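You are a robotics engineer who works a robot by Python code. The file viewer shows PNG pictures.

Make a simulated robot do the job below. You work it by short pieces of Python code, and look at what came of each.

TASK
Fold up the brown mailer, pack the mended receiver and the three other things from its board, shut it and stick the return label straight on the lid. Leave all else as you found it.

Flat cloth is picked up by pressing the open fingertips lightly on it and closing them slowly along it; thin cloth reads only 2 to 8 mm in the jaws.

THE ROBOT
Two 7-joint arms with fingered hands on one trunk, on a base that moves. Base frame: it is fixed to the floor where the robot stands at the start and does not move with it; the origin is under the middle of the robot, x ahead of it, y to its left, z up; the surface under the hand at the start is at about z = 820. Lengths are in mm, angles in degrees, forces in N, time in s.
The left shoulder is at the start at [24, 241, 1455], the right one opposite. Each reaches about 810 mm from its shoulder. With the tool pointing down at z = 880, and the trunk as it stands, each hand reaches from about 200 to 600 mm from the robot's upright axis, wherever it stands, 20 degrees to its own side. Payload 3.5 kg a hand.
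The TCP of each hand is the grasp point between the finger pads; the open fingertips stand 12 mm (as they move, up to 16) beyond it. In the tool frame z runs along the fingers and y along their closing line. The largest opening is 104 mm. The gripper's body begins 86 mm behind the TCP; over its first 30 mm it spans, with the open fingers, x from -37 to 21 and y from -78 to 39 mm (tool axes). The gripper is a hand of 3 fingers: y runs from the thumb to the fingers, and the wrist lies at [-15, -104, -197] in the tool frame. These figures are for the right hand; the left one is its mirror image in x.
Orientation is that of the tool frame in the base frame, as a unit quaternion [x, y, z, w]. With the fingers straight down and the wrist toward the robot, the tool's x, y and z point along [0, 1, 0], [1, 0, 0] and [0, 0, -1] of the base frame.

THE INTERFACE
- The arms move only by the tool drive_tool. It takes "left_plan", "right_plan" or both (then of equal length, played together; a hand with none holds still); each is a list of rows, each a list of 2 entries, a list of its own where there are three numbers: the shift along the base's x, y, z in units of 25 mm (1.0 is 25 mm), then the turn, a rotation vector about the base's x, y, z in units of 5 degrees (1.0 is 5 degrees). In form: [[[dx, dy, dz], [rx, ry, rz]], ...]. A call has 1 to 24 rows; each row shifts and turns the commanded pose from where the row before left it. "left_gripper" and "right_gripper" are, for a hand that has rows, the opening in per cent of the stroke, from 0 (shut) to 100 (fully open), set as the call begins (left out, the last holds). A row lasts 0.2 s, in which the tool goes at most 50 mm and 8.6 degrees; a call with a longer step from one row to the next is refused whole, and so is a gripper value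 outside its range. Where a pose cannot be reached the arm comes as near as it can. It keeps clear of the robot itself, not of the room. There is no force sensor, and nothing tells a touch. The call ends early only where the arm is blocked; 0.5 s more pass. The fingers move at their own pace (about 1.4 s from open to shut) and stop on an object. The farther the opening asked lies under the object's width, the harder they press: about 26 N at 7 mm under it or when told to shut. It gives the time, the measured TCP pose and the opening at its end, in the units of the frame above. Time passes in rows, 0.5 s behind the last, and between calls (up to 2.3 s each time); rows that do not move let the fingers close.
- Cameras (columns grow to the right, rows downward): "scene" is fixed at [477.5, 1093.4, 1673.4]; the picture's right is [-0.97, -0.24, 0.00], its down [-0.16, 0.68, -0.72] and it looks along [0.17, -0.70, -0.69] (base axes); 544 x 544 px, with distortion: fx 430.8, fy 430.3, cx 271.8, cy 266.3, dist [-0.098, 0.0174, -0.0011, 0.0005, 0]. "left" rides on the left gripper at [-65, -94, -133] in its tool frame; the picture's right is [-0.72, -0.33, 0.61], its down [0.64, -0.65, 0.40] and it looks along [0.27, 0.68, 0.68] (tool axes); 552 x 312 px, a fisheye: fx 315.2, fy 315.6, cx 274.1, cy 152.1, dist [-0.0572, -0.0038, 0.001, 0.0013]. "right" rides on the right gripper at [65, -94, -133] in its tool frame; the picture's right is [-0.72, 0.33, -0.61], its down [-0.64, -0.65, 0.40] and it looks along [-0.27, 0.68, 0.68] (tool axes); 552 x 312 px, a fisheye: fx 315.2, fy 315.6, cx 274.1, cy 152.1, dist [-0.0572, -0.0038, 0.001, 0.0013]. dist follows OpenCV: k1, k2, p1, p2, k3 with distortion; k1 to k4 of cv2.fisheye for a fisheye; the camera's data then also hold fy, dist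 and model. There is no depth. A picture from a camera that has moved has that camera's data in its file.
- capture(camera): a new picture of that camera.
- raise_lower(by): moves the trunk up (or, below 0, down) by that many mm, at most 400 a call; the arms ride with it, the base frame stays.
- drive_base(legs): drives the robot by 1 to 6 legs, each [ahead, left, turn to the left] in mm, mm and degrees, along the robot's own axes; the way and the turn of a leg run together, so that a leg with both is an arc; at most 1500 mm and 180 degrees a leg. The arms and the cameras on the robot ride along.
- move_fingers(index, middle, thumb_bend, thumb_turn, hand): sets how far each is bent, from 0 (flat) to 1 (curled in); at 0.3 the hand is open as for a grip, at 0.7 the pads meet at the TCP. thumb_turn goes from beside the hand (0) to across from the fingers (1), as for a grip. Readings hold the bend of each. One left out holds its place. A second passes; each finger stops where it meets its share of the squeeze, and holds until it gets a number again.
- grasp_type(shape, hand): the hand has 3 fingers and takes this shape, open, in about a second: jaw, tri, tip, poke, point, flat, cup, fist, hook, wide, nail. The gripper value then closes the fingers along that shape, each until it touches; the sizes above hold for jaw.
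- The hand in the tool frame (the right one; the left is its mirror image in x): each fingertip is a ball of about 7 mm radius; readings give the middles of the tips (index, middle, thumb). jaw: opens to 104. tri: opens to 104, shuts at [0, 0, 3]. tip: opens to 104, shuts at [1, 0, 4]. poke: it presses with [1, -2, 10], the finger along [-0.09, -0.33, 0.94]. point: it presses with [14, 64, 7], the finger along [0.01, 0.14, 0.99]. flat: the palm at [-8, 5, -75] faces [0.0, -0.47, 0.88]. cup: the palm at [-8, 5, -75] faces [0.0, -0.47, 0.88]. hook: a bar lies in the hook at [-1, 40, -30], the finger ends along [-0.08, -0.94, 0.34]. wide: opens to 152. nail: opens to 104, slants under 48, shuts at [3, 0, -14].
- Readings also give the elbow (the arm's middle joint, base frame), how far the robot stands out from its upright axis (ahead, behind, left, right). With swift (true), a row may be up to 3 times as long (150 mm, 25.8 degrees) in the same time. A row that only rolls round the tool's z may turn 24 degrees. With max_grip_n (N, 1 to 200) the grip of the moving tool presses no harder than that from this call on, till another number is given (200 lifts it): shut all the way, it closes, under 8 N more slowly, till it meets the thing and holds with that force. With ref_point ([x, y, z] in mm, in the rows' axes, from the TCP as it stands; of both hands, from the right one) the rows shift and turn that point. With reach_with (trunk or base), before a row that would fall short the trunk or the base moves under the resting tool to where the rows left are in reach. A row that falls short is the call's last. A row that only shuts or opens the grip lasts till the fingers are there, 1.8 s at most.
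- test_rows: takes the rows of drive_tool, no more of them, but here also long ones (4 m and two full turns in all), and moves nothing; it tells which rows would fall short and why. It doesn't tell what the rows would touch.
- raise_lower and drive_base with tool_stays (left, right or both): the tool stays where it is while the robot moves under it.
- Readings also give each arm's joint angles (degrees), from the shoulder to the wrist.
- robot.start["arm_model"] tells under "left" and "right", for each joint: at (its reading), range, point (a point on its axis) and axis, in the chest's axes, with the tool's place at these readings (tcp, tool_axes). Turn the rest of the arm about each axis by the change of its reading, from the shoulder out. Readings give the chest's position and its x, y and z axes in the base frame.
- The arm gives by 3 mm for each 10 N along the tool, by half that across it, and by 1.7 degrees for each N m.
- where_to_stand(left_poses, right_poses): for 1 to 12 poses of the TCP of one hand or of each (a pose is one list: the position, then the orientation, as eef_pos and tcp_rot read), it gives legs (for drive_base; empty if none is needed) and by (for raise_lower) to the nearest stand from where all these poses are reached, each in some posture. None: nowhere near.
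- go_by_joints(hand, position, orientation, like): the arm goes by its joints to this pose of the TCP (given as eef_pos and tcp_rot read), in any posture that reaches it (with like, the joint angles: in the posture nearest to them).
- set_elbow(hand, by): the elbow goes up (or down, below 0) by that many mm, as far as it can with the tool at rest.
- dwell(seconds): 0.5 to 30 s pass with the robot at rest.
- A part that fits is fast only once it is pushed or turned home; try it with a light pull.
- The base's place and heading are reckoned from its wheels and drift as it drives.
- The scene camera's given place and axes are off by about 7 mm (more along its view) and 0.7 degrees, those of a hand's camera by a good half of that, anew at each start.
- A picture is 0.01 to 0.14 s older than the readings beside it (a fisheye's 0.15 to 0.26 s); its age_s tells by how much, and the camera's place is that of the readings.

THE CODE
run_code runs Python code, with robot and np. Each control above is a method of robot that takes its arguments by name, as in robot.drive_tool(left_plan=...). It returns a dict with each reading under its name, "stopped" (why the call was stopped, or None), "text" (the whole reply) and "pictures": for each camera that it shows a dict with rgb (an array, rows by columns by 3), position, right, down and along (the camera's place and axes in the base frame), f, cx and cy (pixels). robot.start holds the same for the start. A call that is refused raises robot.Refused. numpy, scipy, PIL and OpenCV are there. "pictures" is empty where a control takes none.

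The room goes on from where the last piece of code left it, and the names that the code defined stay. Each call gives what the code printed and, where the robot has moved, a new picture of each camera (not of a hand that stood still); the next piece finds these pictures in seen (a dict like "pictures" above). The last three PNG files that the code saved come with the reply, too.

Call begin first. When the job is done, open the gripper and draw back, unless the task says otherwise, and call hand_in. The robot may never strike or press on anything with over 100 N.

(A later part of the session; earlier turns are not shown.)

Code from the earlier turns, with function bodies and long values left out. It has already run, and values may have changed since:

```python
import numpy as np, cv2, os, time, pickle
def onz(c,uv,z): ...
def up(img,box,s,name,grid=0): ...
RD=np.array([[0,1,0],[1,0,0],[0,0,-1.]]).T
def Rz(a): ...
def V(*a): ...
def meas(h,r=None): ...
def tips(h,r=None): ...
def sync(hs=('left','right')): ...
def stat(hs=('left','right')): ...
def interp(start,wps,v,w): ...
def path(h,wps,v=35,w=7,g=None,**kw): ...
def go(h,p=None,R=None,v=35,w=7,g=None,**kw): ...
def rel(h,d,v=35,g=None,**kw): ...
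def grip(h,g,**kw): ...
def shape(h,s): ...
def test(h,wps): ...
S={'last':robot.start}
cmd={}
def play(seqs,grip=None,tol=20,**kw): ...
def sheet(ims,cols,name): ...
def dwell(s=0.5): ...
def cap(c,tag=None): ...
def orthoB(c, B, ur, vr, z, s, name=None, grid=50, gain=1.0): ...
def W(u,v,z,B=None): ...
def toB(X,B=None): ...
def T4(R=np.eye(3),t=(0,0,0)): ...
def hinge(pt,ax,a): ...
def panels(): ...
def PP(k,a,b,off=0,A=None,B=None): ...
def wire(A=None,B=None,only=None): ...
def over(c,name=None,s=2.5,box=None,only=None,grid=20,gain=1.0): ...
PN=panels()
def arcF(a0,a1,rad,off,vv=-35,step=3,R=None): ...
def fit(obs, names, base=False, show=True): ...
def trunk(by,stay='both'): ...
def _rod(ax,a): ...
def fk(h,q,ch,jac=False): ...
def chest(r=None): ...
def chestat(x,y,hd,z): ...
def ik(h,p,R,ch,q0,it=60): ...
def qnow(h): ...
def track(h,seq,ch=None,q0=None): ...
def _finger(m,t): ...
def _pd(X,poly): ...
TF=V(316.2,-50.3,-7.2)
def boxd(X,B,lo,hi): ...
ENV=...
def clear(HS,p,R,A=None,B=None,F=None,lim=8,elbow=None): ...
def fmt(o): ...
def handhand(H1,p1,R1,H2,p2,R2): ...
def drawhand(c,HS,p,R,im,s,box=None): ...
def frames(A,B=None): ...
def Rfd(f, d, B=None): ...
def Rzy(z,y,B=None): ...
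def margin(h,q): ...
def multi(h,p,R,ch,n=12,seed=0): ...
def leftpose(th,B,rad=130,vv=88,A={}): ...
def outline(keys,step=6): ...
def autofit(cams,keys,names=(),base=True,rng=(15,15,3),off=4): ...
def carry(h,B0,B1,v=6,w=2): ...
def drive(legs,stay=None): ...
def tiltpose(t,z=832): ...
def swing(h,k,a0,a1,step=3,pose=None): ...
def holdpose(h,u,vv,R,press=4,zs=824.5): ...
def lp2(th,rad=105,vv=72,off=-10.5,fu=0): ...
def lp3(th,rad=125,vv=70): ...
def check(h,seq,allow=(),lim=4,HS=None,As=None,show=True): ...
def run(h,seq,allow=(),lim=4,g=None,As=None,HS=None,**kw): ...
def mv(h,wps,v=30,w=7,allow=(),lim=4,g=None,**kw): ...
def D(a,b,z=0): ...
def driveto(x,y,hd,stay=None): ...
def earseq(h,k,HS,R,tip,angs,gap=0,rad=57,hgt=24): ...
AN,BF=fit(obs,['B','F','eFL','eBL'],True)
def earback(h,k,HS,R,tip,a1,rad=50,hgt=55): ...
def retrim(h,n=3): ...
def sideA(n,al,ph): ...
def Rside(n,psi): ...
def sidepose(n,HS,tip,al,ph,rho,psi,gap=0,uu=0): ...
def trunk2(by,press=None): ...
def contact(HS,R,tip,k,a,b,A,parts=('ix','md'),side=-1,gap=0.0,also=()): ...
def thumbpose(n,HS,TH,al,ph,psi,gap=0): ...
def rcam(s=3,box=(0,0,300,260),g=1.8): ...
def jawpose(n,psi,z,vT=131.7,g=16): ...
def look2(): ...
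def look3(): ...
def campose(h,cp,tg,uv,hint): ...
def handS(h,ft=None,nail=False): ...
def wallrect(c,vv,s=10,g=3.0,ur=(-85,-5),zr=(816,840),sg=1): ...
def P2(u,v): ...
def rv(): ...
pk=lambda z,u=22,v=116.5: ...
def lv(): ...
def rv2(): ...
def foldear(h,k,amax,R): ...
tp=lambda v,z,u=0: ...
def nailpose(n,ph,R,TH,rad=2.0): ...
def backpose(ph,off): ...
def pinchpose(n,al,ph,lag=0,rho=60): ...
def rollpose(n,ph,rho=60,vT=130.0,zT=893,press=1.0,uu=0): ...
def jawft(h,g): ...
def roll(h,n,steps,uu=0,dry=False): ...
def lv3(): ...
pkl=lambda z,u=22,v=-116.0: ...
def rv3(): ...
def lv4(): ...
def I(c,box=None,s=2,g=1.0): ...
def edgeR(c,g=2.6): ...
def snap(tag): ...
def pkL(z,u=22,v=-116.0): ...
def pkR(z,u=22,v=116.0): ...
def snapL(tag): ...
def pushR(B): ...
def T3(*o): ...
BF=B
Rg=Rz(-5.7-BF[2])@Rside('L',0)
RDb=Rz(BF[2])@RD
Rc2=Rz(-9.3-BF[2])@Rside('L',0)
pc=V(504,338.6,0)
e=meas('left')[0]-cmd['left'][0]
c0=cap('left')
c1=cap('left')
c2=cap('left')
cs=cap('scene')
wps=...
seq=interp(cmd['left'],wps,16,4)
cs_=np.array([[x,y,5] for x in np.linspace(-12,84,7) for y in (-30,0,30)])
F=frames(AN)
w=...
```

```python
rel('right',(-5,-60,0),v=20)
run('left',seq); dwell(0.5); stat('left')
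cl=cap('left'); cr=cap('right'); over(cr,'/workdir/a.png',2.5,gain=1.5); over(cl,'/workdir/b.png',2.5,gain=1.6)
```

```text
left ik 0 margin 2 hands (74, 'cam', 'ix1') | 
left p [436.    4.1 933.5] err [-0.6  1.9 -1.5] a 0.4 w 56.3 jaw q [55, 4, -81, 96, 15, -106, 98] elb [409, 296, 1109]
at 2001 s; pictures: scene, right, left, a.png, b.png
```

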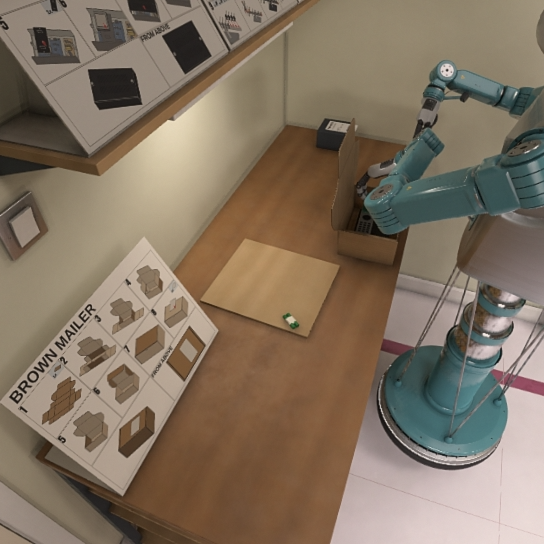

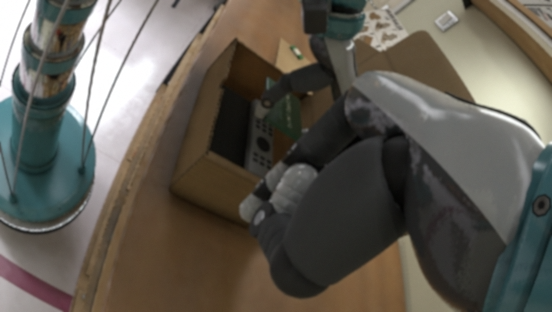

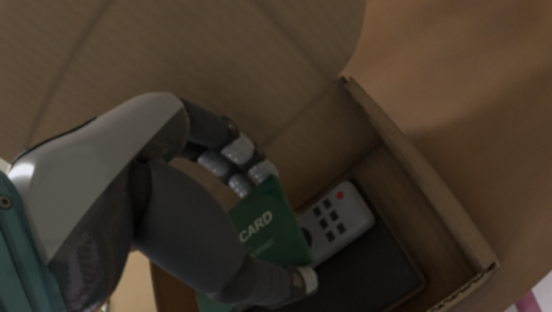

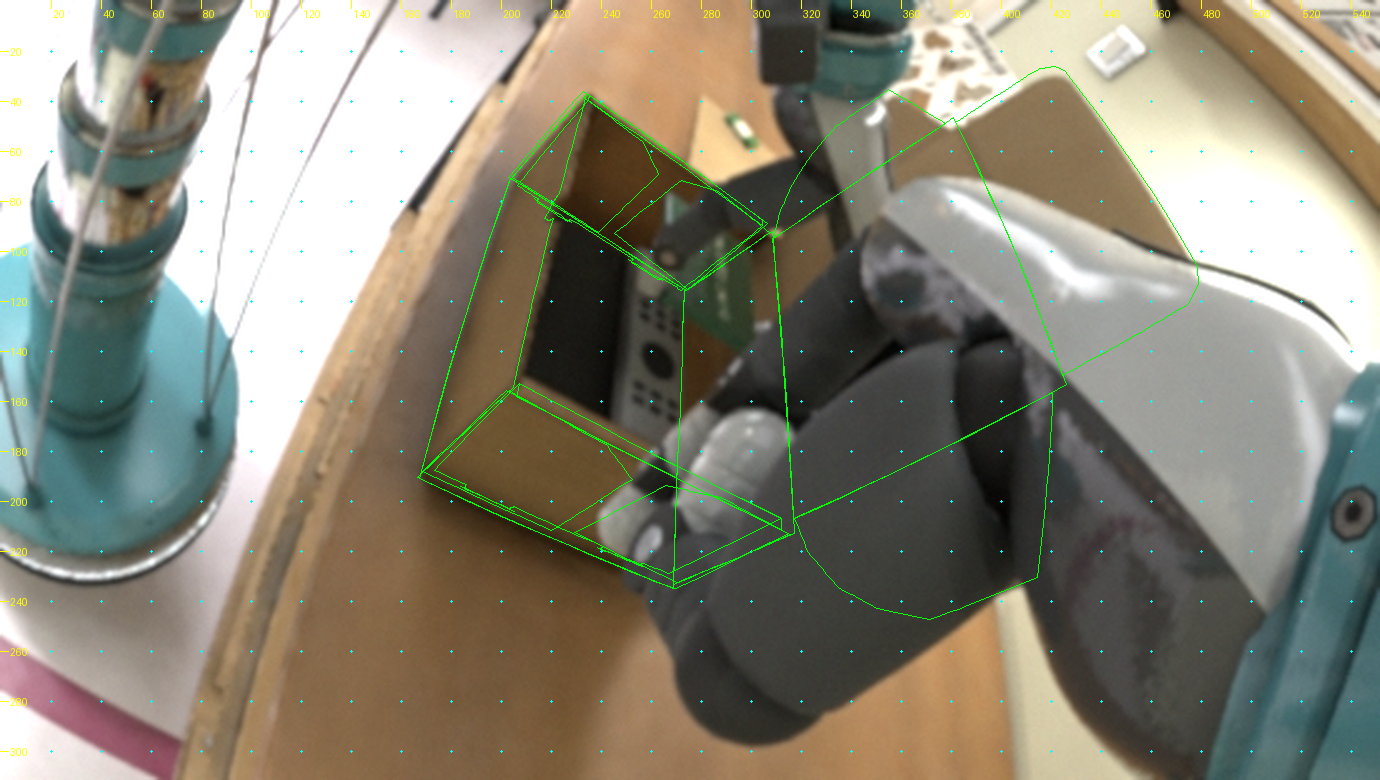

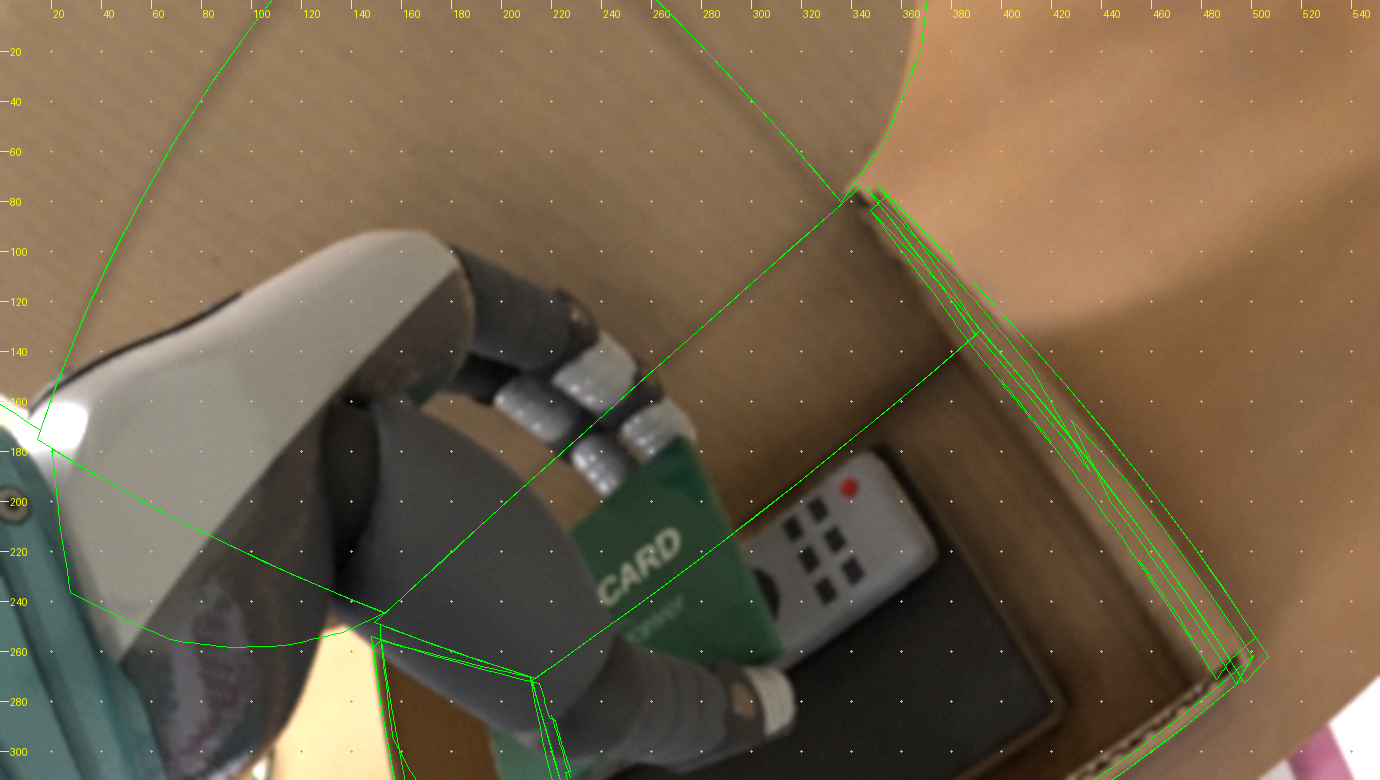

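```python
P=toB(onz(cl,[(347,178),(376,218),(313,267)],868)); print(P)
ub=P[0,0]; uT=ub-27; print(uT)
print(check('left',interp(cmd['left'],[(W(uT,-36,890),RDb),(W(uT,-36,873.5),RDb)],5,3),allow=('remote',)))
go('left',W(uT,-36,885),v=6)
for z in (878,875.5,874):
    go('left',W(uT,-36,z),v=2); print(z,toB(meas('left')[0]))
cl=cap('left'); up(cl,None,2,'/workdir/a.png')
```

```text
[[ 44.3 -71.4 868. ]
 [  3.  -73.5 868. ]
 [  0.2 -15.1 868. ]]
17.26046300351595
left ik 0 margin 10 hands (75, 'cam', 'ix1') | md3/remote:-2 ix3/remote:-1 md3/recv:7 ix3/recv:8 th3/recv:9 md1/B:11 md2/B:11 ix1/B:11 ix2/B:11
True
878 [ 14.6 -35.6 875.2]
875.5 [ 16.8 -34.9 874.7]
874 [ 17.5 -35.8 872.5]
at 2006 s; pictures: scene, left, a.png
```

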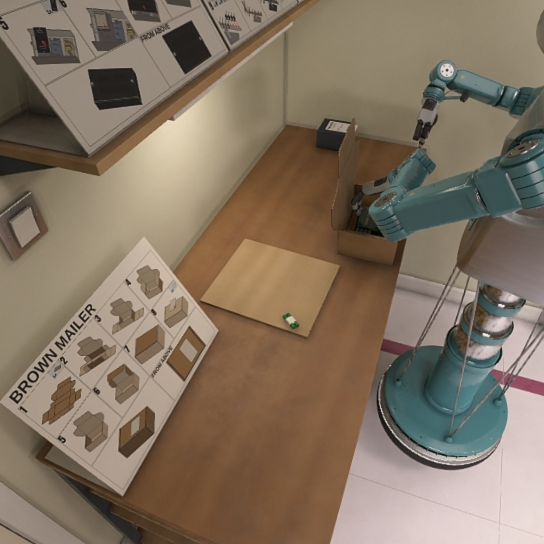

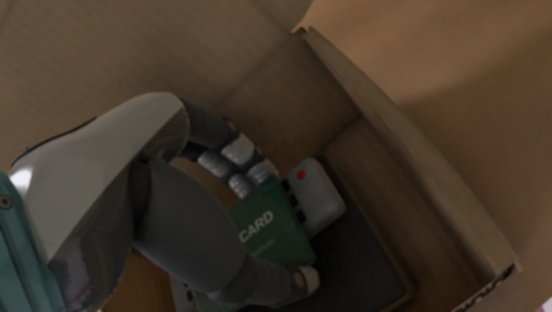

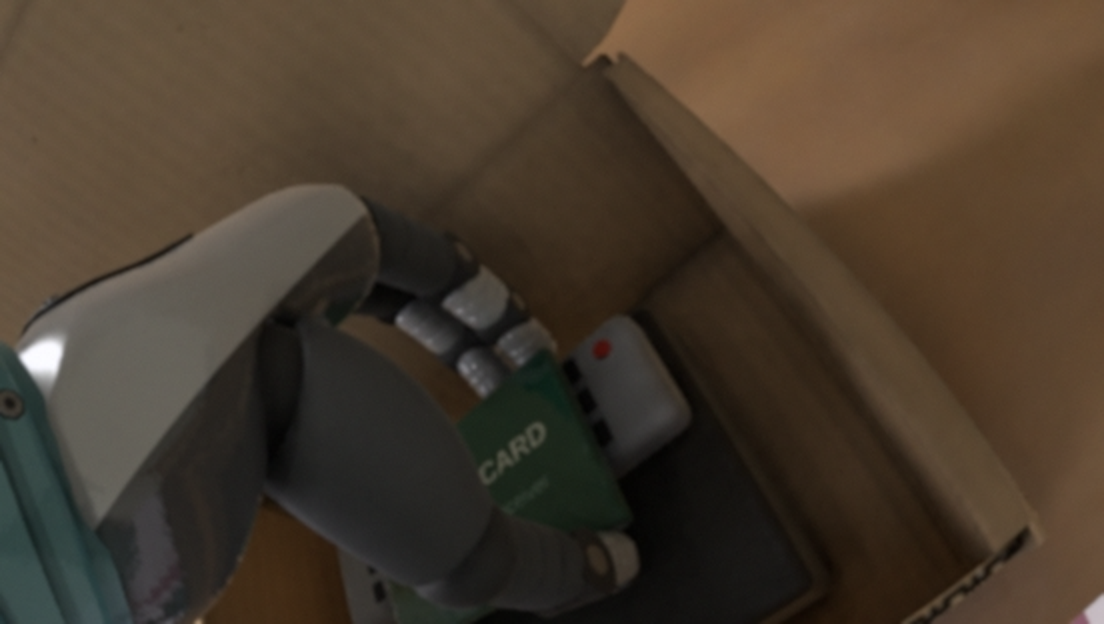

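```python
grip('left',63,max_grip_n=200); dwell(0.5)
go('left',W(uT,-36,900),v=5); go('left',W(-10,-10,950),v=15); dwell(0.5)
c0=cap('left')
Rb=Rz(-9.5)@RD
wps=[(W(-10,150,955),RDb),(W(10,280,950),Rb),(V(596,440,920),Rb)]
print(test('left',wps)); mv('left',wps,v=30); dwell(0.5); c1=cap('left'); stat('left')
sheet([I(c0,None,1.6,1.5),orthoB(c1,V(0,0,0),(550,640),(390,490),838,7,None,grid=10)],2,'/workdir/a.png')
```

```text
left hand would fall short: row 2 (row 2: joint 4 at its end (1 is at the shoulder); short by 41.0 mm and 2.0 degrees; another posture of the arm reaches the last pose; with reach_with the robot looks for a place from which the rows are in reach)
left fingertips at the last pose, as now bent (base frame): [[634.0, 429.0, 914.0], [637.0, 445.0, 914.0], [555.0, 448.0, 915.0]]
left ik 31 margin 2 hands (126, 'cam', 'ix1') | 
Traceback (most recent call last):
  File "code219", line 6, in <module>
    print(test('left',wps)); mv('left',wps,v=30); dwell(0.5); c1=cap('left'); stat('left')
                             ~~^^^^^^^^^^^^^^^^^
RuntimeError: precheck failed
at 2011 s; pictures: scene, left
```

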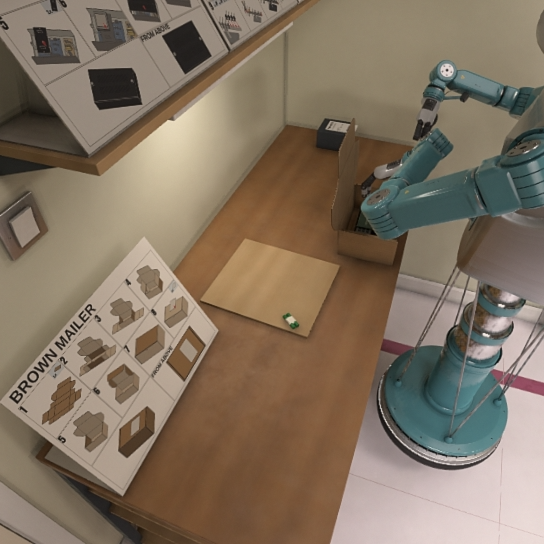

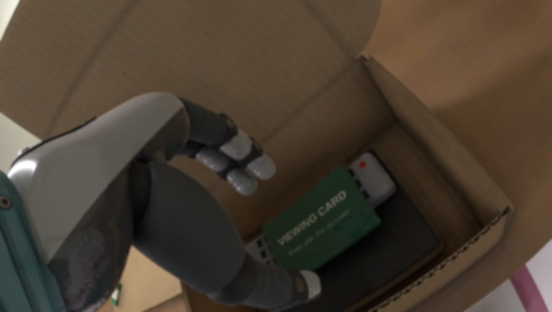

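```python
ENV['remote']=(BF,(-13,-73,855),(48,78,873))
trunk(70)
Rb=Rz(49)@RD
wps=[(W(-10,150,955),RDb),(W(10,280,950),Rz(0)@RD),(V(596,440,930),Rz(30)@RD),(V(596,440,880),Rb)]
print(test('left',wps+[(V(596,440,820),Rb)])); mv('left',wps,v=30,g=40); dwell(0.5); c1=cap('left'); stat('left')
sheet([I(c0,None,1.6,1.5),orthoB(c1,V(0,0,0),(550,640),(390,490),837,7,None,grid=10)],2,'/workdir/a.png')
```

```text
trunk [67.5, 196.3, 1364.0] None []
every row is in reach
left fingertips at the last pose, as now bent (base frame): [[627.0, 466.0, 817.0], [614.0, 477.0, 817.0], [569.0, 409.0, 818.0]]
left ik 0 margin 11 hands (128, 'cam', 'ix1') | 
left p [595.1 438.7 878.6] err [-0.9 -1.3 -1.4] a 0.3 w 41.0 jaw q [42, 58, -79, 93, 26, -80, 127] elb [396, 572, 1226]
at 2018 s; pictures: scene, left, a.png
```

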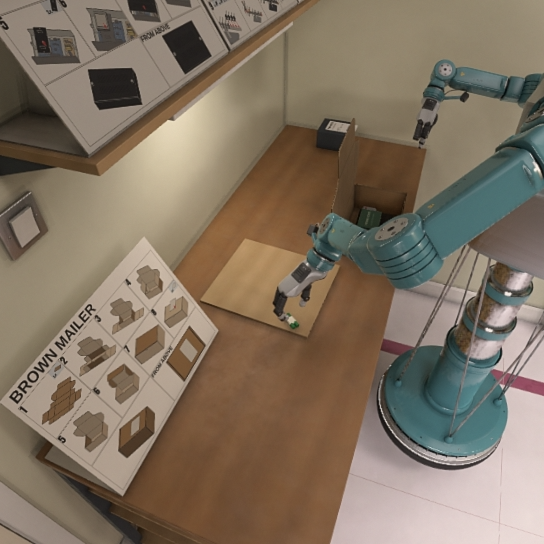

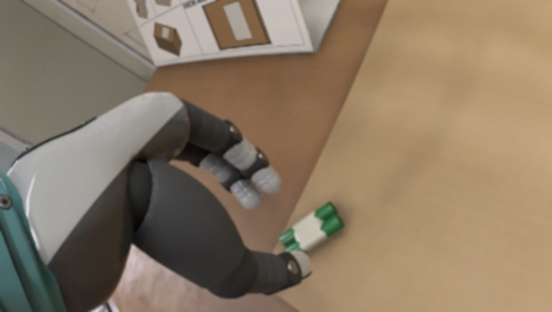

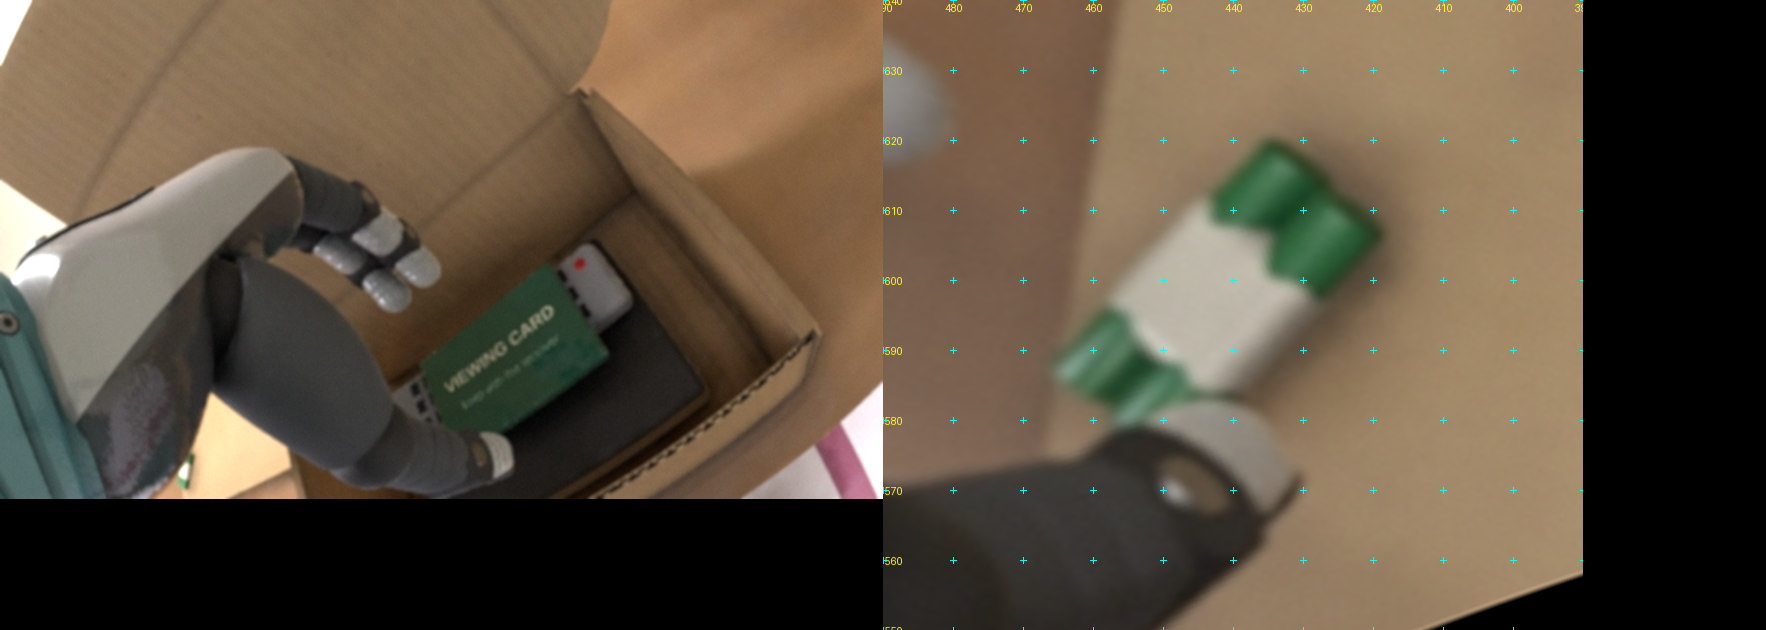

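```python
shape('left','nail'); r=grip('left',32); print(r['left_fingertips'],r['left_grip_width'])
ft=np.array(r['left_fingertips']); mid=(ft[0]+ft[2])/2; mid[2]=0
pb=V(597.3,443,0)-Rb@mid
go('left',pb+V(0,0,835),Rb,v=10); dwell(0.5); e=meas('left')[0]-cmd['left'][0]; print(e); e[2]=0
c0=cap('left')
for z in (826,823,821,819.5):
    go('left',pb-0.7*e+V(0,0,z),v=3); print(z,meas('left')[0])
    if meas('left')[0][2]-z>1.3: break
c1=cap('left'); print(tips('left'))
sheet([I(c,(180,100,380,312),3.5) for c in (c0,c1)],2,'/workdir/a.png')
```

```text
[[-1.7, 22.9, -14.1], [8.9, -3.9, -47.3], [-2.1, -24.3, -14.7]] 32.8
[-0.5 -0.4  0.5]
826 [596.8 445.2 826.4]
823 [596.  445.6 823.5]
821 [596.  444.9 821.9]
819.5 [596.6 444.2 821.7]
[[613.  459.3 836.2]
 [587.2 447.2 869. ]
 [582.1 424.5 836.4]]
at 2026 s; pictures: scene, left, a.png
```

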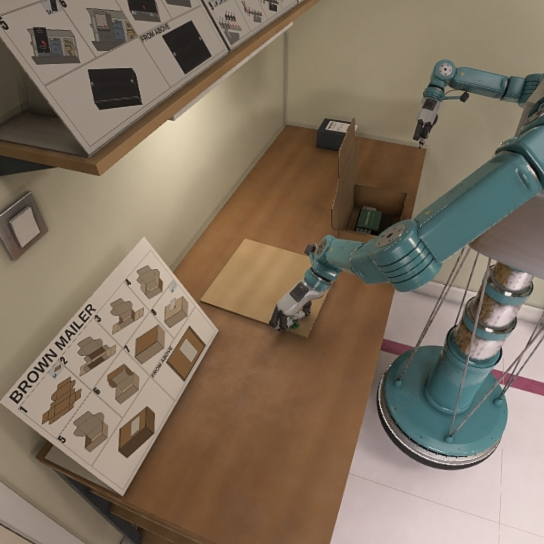

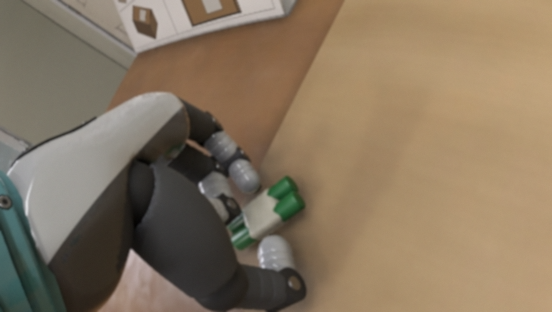

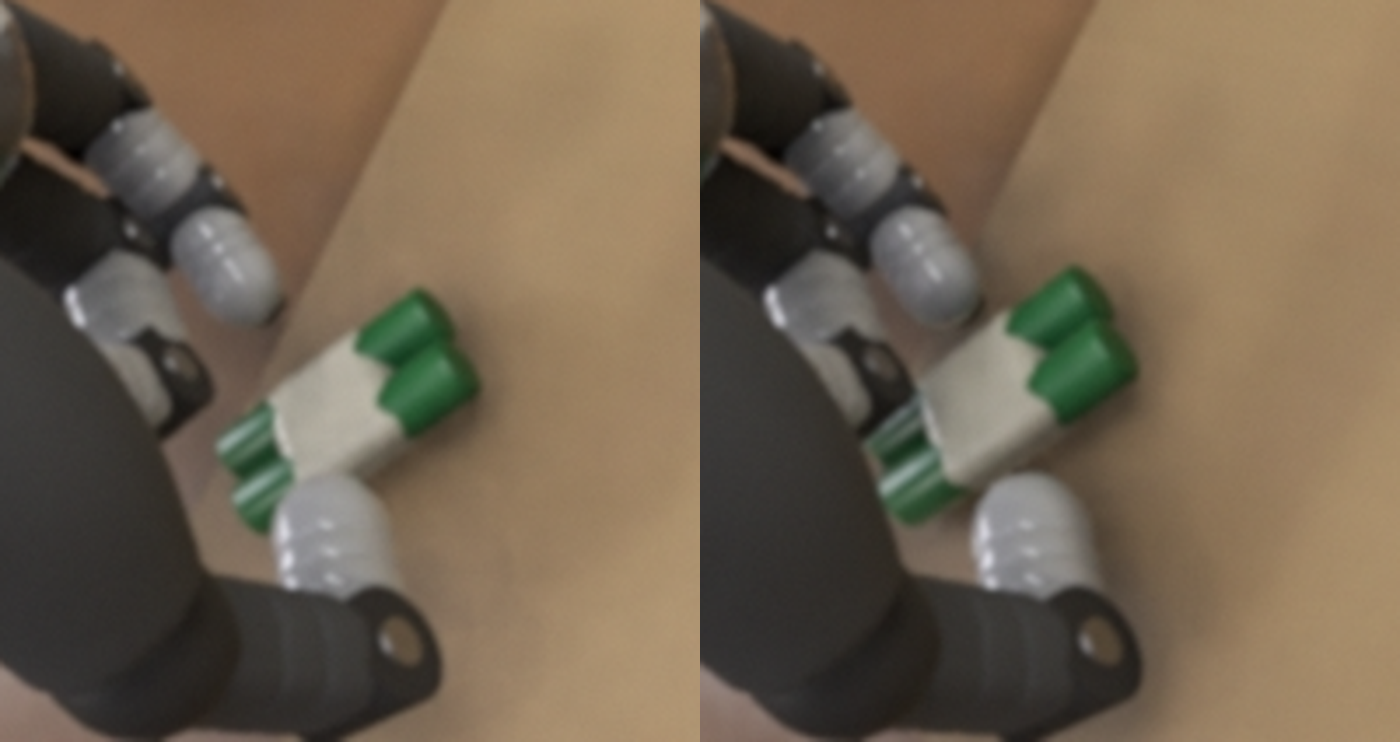

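```python
rel('left',(0,0,1.5),v=2)
grip('left',0,max_grip_n=6); play({'left':[cmd['left']]*3}); stat('left'); c0=cap('left')
rel('left',(0,0,24),v=8); dwell(1); stat('left'); c1=cap('left')
sheet([I(c,(180,100,380,312),3.5) for c in (c0,c1)],2,'/workdir/a.png')
```

```text
left p [595.5 444.8 822.4] err [-1.2 -0.2  1.4] a 0.2 w 17.3 nail q [38, 51, -80, 80, 22, -72, 127] elb [391, 551, 1197]
left p [596.9 444.7 845.1] err [ 0.2 -0.3  0.1] a 0.3 w 17.0 nail q [40, 55, -81, 86, 24, -75, 128] elb [394, 565, 1212]
at 2030 s; pictures: scene, left, a.png
```

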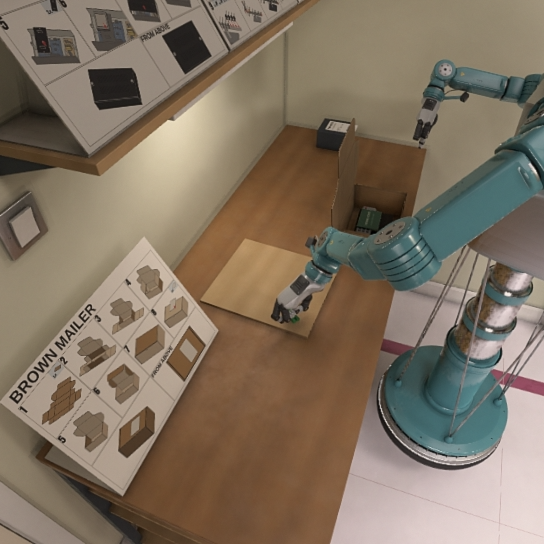

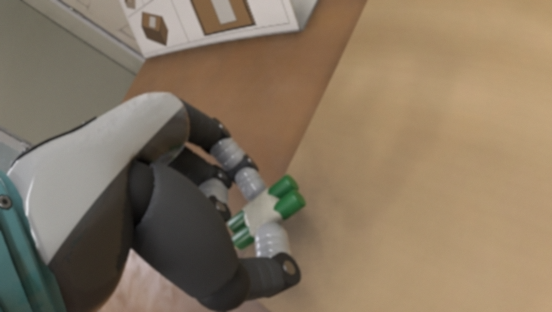

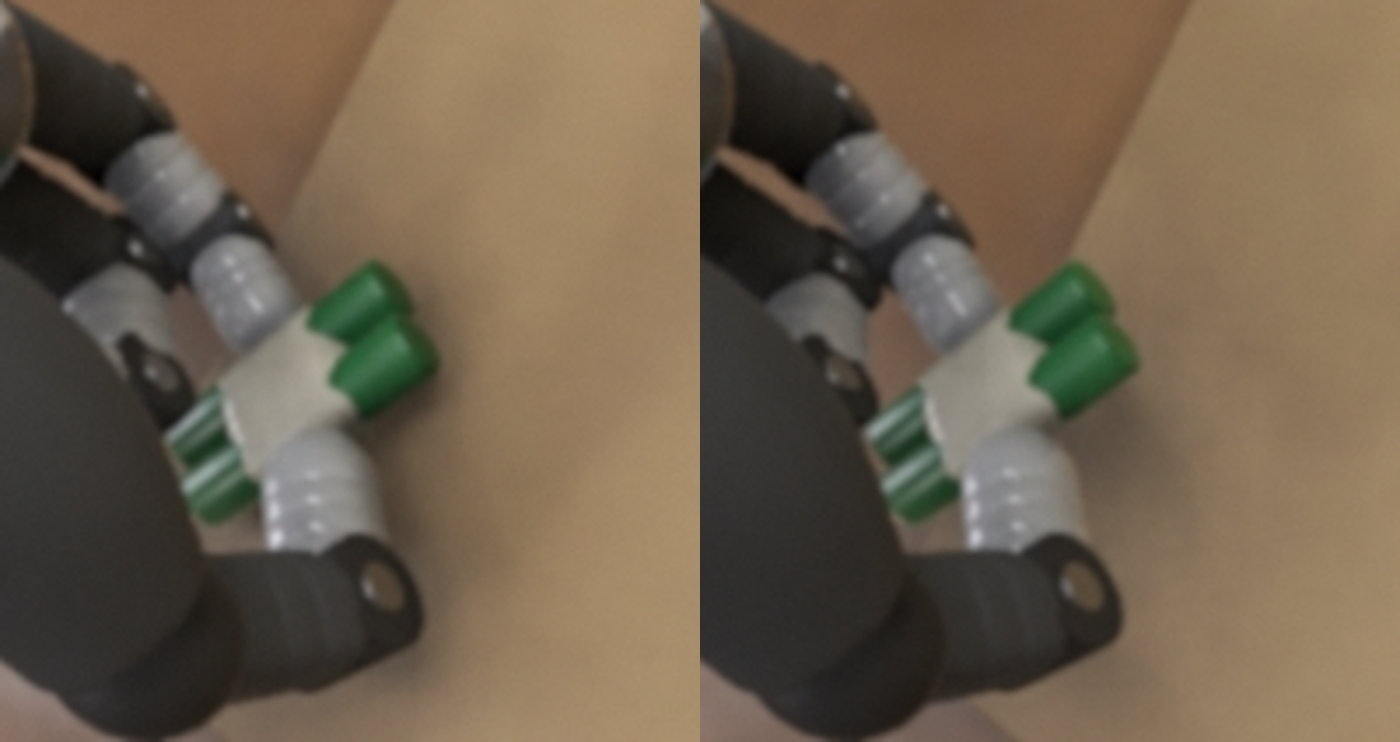

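```python
RL0=Rside('L',0)
wps=[(V(596,440,915),Rb),(V(540,370,935),Rz(-10)@RD),(W(-10,260,935),Rz(-60)@RDb),(W(-29,120,935),RL0),(W(-29,0,930),RL0),(W(-29,0,865),RL0)]
print(test('left',wps))
HSn=handS('left',nail=True)
seq=interp(cmd['left'],wps,18,5)
run('left',seq,HS=HSn); dwell(0.5); stat('left'); print(toB(meas('left')[0]))
cl=cap('left'); up(cl,None,2,'/workdir/a.png')
```

```text
every row is in reach
left fingertips at the last pose, as now bent (base frame): [[396.0, 25.0, 879.0], [409.0, 43.0, 924.0], [398.0, 58.0, 880.0]]
left ik 0 margin 20 hands (166, 'ix1', 'md1') | 
left p [400.8  40.3 867.6] err [ 0.5 -0.7  2.6] a 0.4 w 16.5 nail q [64, 20, -112, 85, 49, -23, 19] elb [450, 372, 1219]
[-28.5  -0.7 867.6]
at 2041 s; pictures: scene, left, a.png
```

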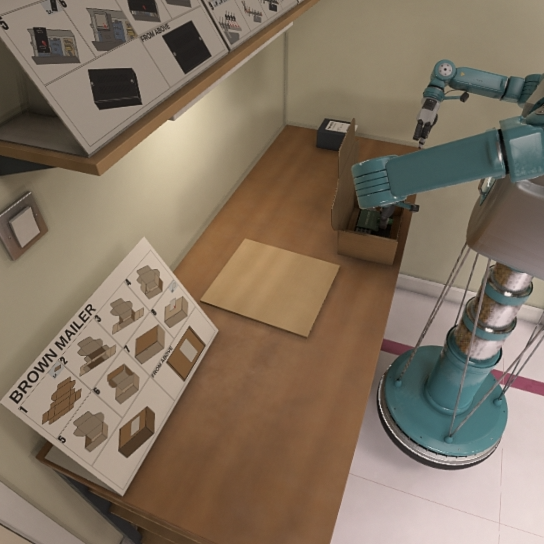

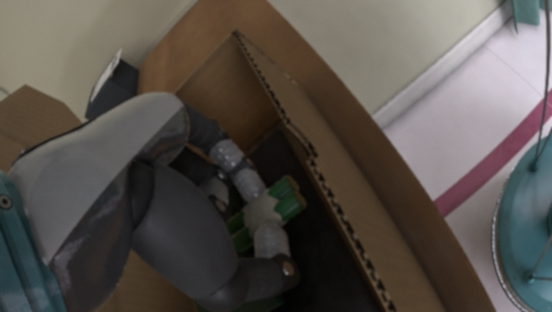

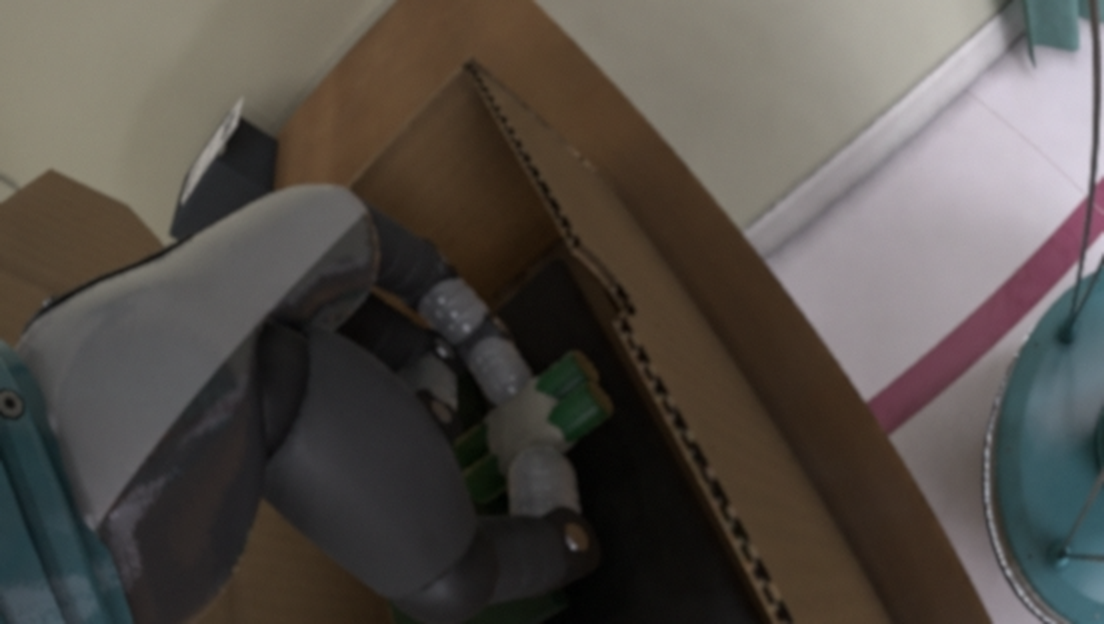

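```python
path('left',[(W(-29,0,870),RL0),(W(-37,0,870),RL0),(W(-37,0,851),RL0),(W(-28,0,850.5),RL0)],v=3); print(toB(meas('left')[0]))
for z in (848.5,847.5):
    go('left',W(-28,0,z),v=2); print(z,toB(meas('left')[0]))
    if meas('left')[0][2]-z>1.0: break
c0=cap('left')
grip('left',30,max_grip_n=200); dwell(0.5)
go('left',W(-29,0,875),v=5); go('left',W(-35,20,960),v=15); dwell(0.5)
c1=cap('left'); cr=cap('right')
sheet([I(c,None,1.6,1.7) for c in (c0,c1,cr)],2,'/workdir/a.png')
```

```text
[-29.9  -1.4 851.3]
848.5 [-30.2  -1.1 848.8]
847.5 [-27.5  -1.4 848.7]
at 2051 s; pictures: scene, left, a.png
```

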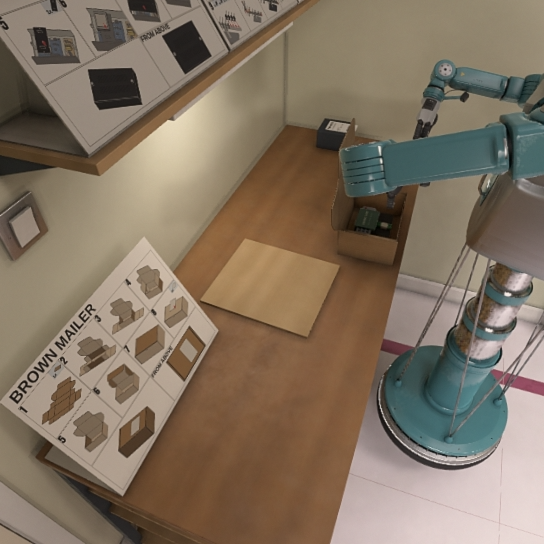

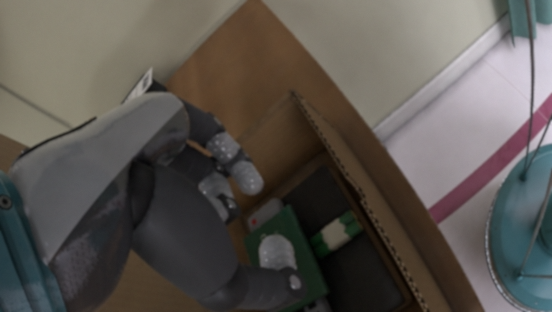

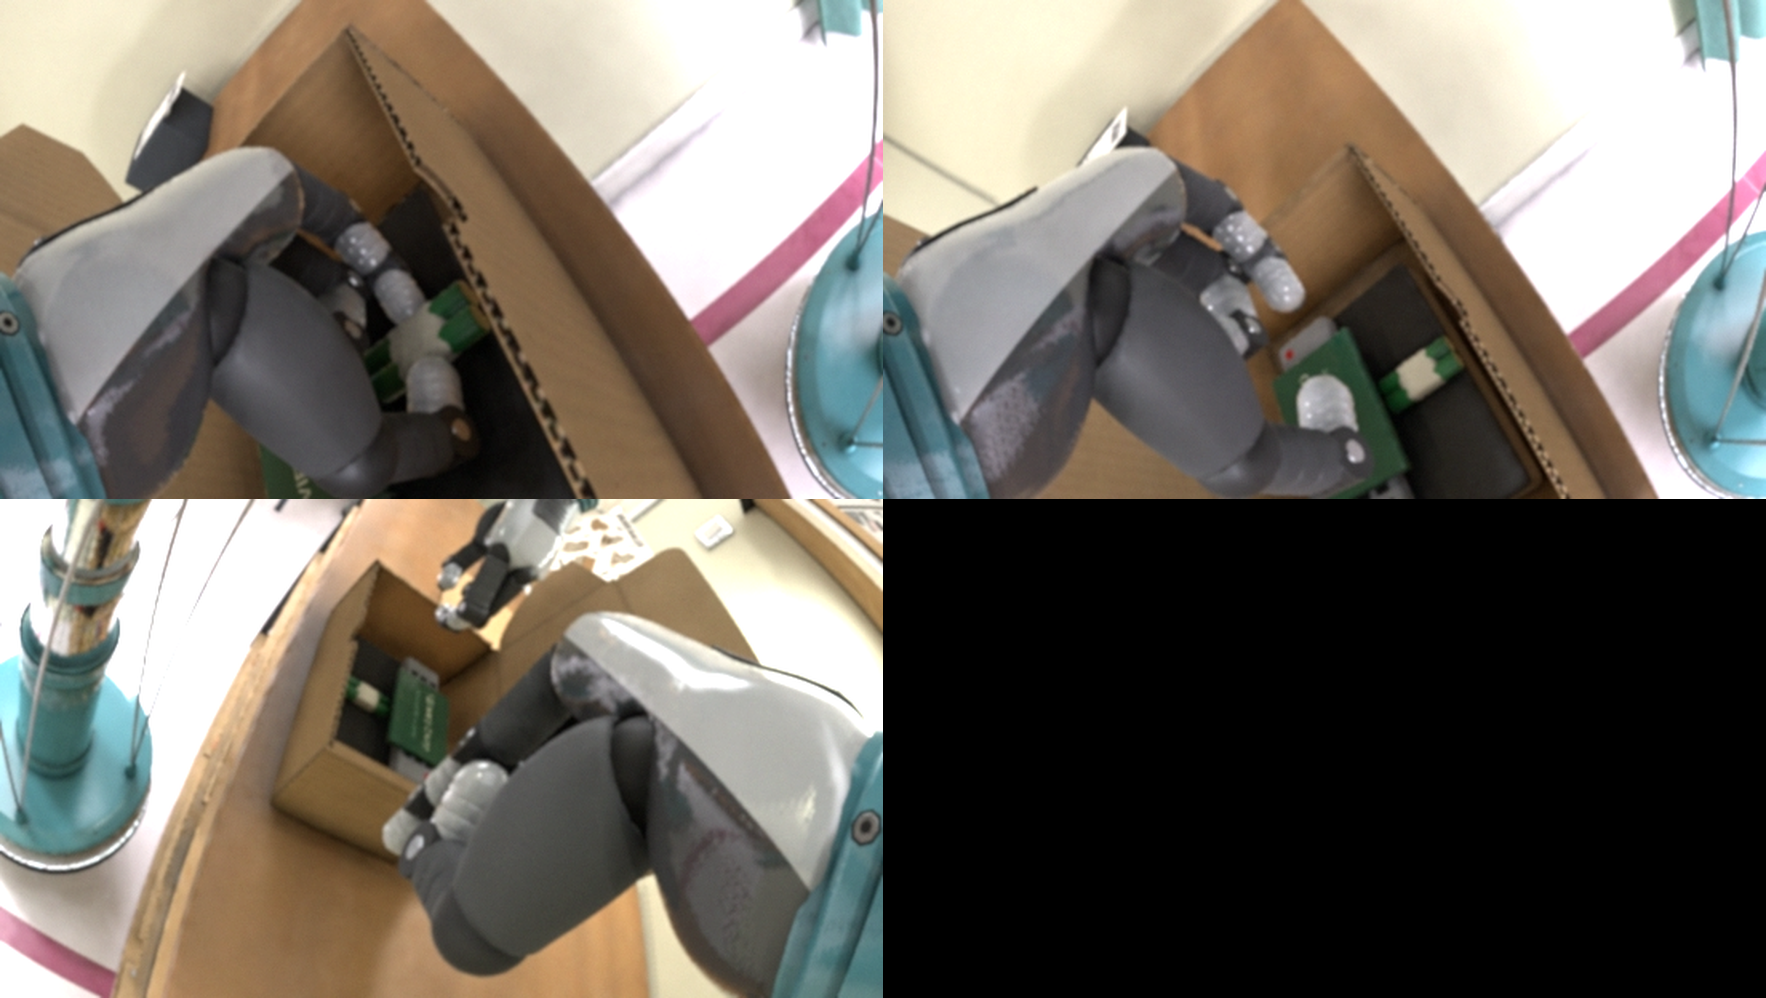

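```python
rel('left',D(-25,30,40),v=20); rel('right',D(-25,0,0),v=20)
b=np.array(S['last']['robot x, y, heading']); t=W(-440,0,0); print(b,t,toB([b[0],b[1],0]))
d=Rz(-BF[2])@V(t[0]-b[0],t[1]-b[1],0)
# preview of hands after the turn
for h in ('left','right'):
    HS=handS(h); p,R=meas(h); w=99
    for a in np.linspace(0,BF[2]-b[2],6):
        p2=V(b[0],b[1],0)+Rz(a)@(p-V(b[0],b[1],0)); e2=V(b[0],b[1],0)+Rz(a)@(np.array(S['last'][h+'_elbow'])-V(b[0],b[1],0)); print(h,round(a),toB(p2),fmt(clear(HS,p2,Rz(a)@R,lim=30,elbow=e2)))
```

```text
[ 55.8 199.7 -24.5] [-9.5 71.6  0. ] [-384.4  132.6    0. ]
left 0 [ -62.6   49.  1000.8] 
left 4 [ -57.5   72.  1000.8] 
left 8 [ -54.    95.2 1000.8] 
left 12 [ -52.2  118.6 1000.8] 
left 16 [ -52.   142.1 1000.8] 
left 20 [ -53.5  165.5 1000.8] 
right 0 [-114.1 -233.1 1019.5] 
right 4 [ -89.  -213.1 1019.5] 
right 8 [ -65.3 -191.4 1019.5] 
right 12 [ -43.3 -168.1 1019.5] 
right 16 [ -22.9 -143.2 1019.5] 
right 20 [  -4.3 -117.  1019.5]
at 2053 s; pictures: scene, right, left
```

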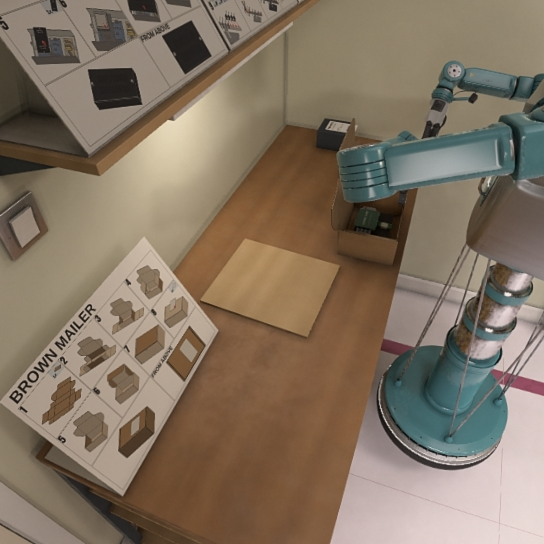

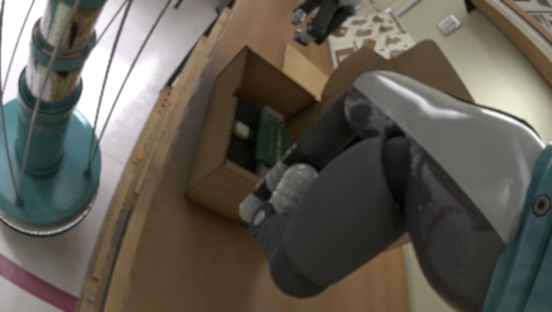

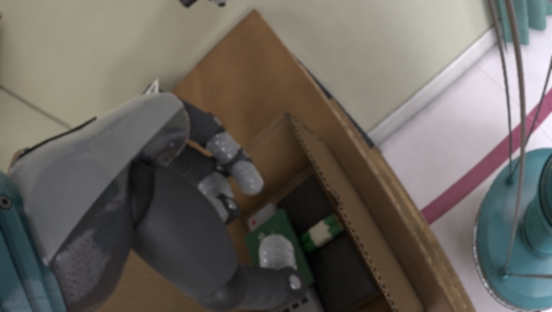

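```python
r=drive([[0.,0.,float(BF[2]-b[2])]]); 
b=np.array(S['last']['robot x, y, heading']); t=W(-392,10,0); d=Rz(-b[2])@V(t[0]-b[0],t[1]-b[1],0); print(d)
r=drive([[float(d[0]),float(d[1]),0.]]); sync(); stat()
print(toB(cmd['left'][0]),toB(cmd['right'][0]),toB(S['last']['right_elbow'],TF))
cs=cap('scene'); cl=cap('left'); cr=cap('right')
over(cl,'/workdir/a.png',2.5,gain=1.6); over(cr,'/workdir/b.png',2.5,gain=1.6); over(cs,'/workdir/c.png',6,box=(310,100,420,280),gain=1.5)
```

```text
base [59.3, 201.6, -4.0] None []
[ -11.5 -124.7    0. ]
base [36.3, 82.8, -3.6] None []
left p [ 368.4   88.6 1000.4] err [0. 0. 0.] a 0.0 w 30.3 nail q [75, 37, -107, 120, 46, -41, 29] elb [340, 458, 1286]
right p [ 399.7 -197.  1018.2] err [0. 0. 0.] a 0.0 w 0.0 poke q [27, 52, -30, 96, -82, 80, 107] elb [143, -395, 1195]
[ -64.4   45.1 1000.4] [ -11.9 -237.4 1018.2] [-128.6 -363.9 1195.2]
at 2056 s; pictures: scene, right, left, a.png, b.png, c.png
```

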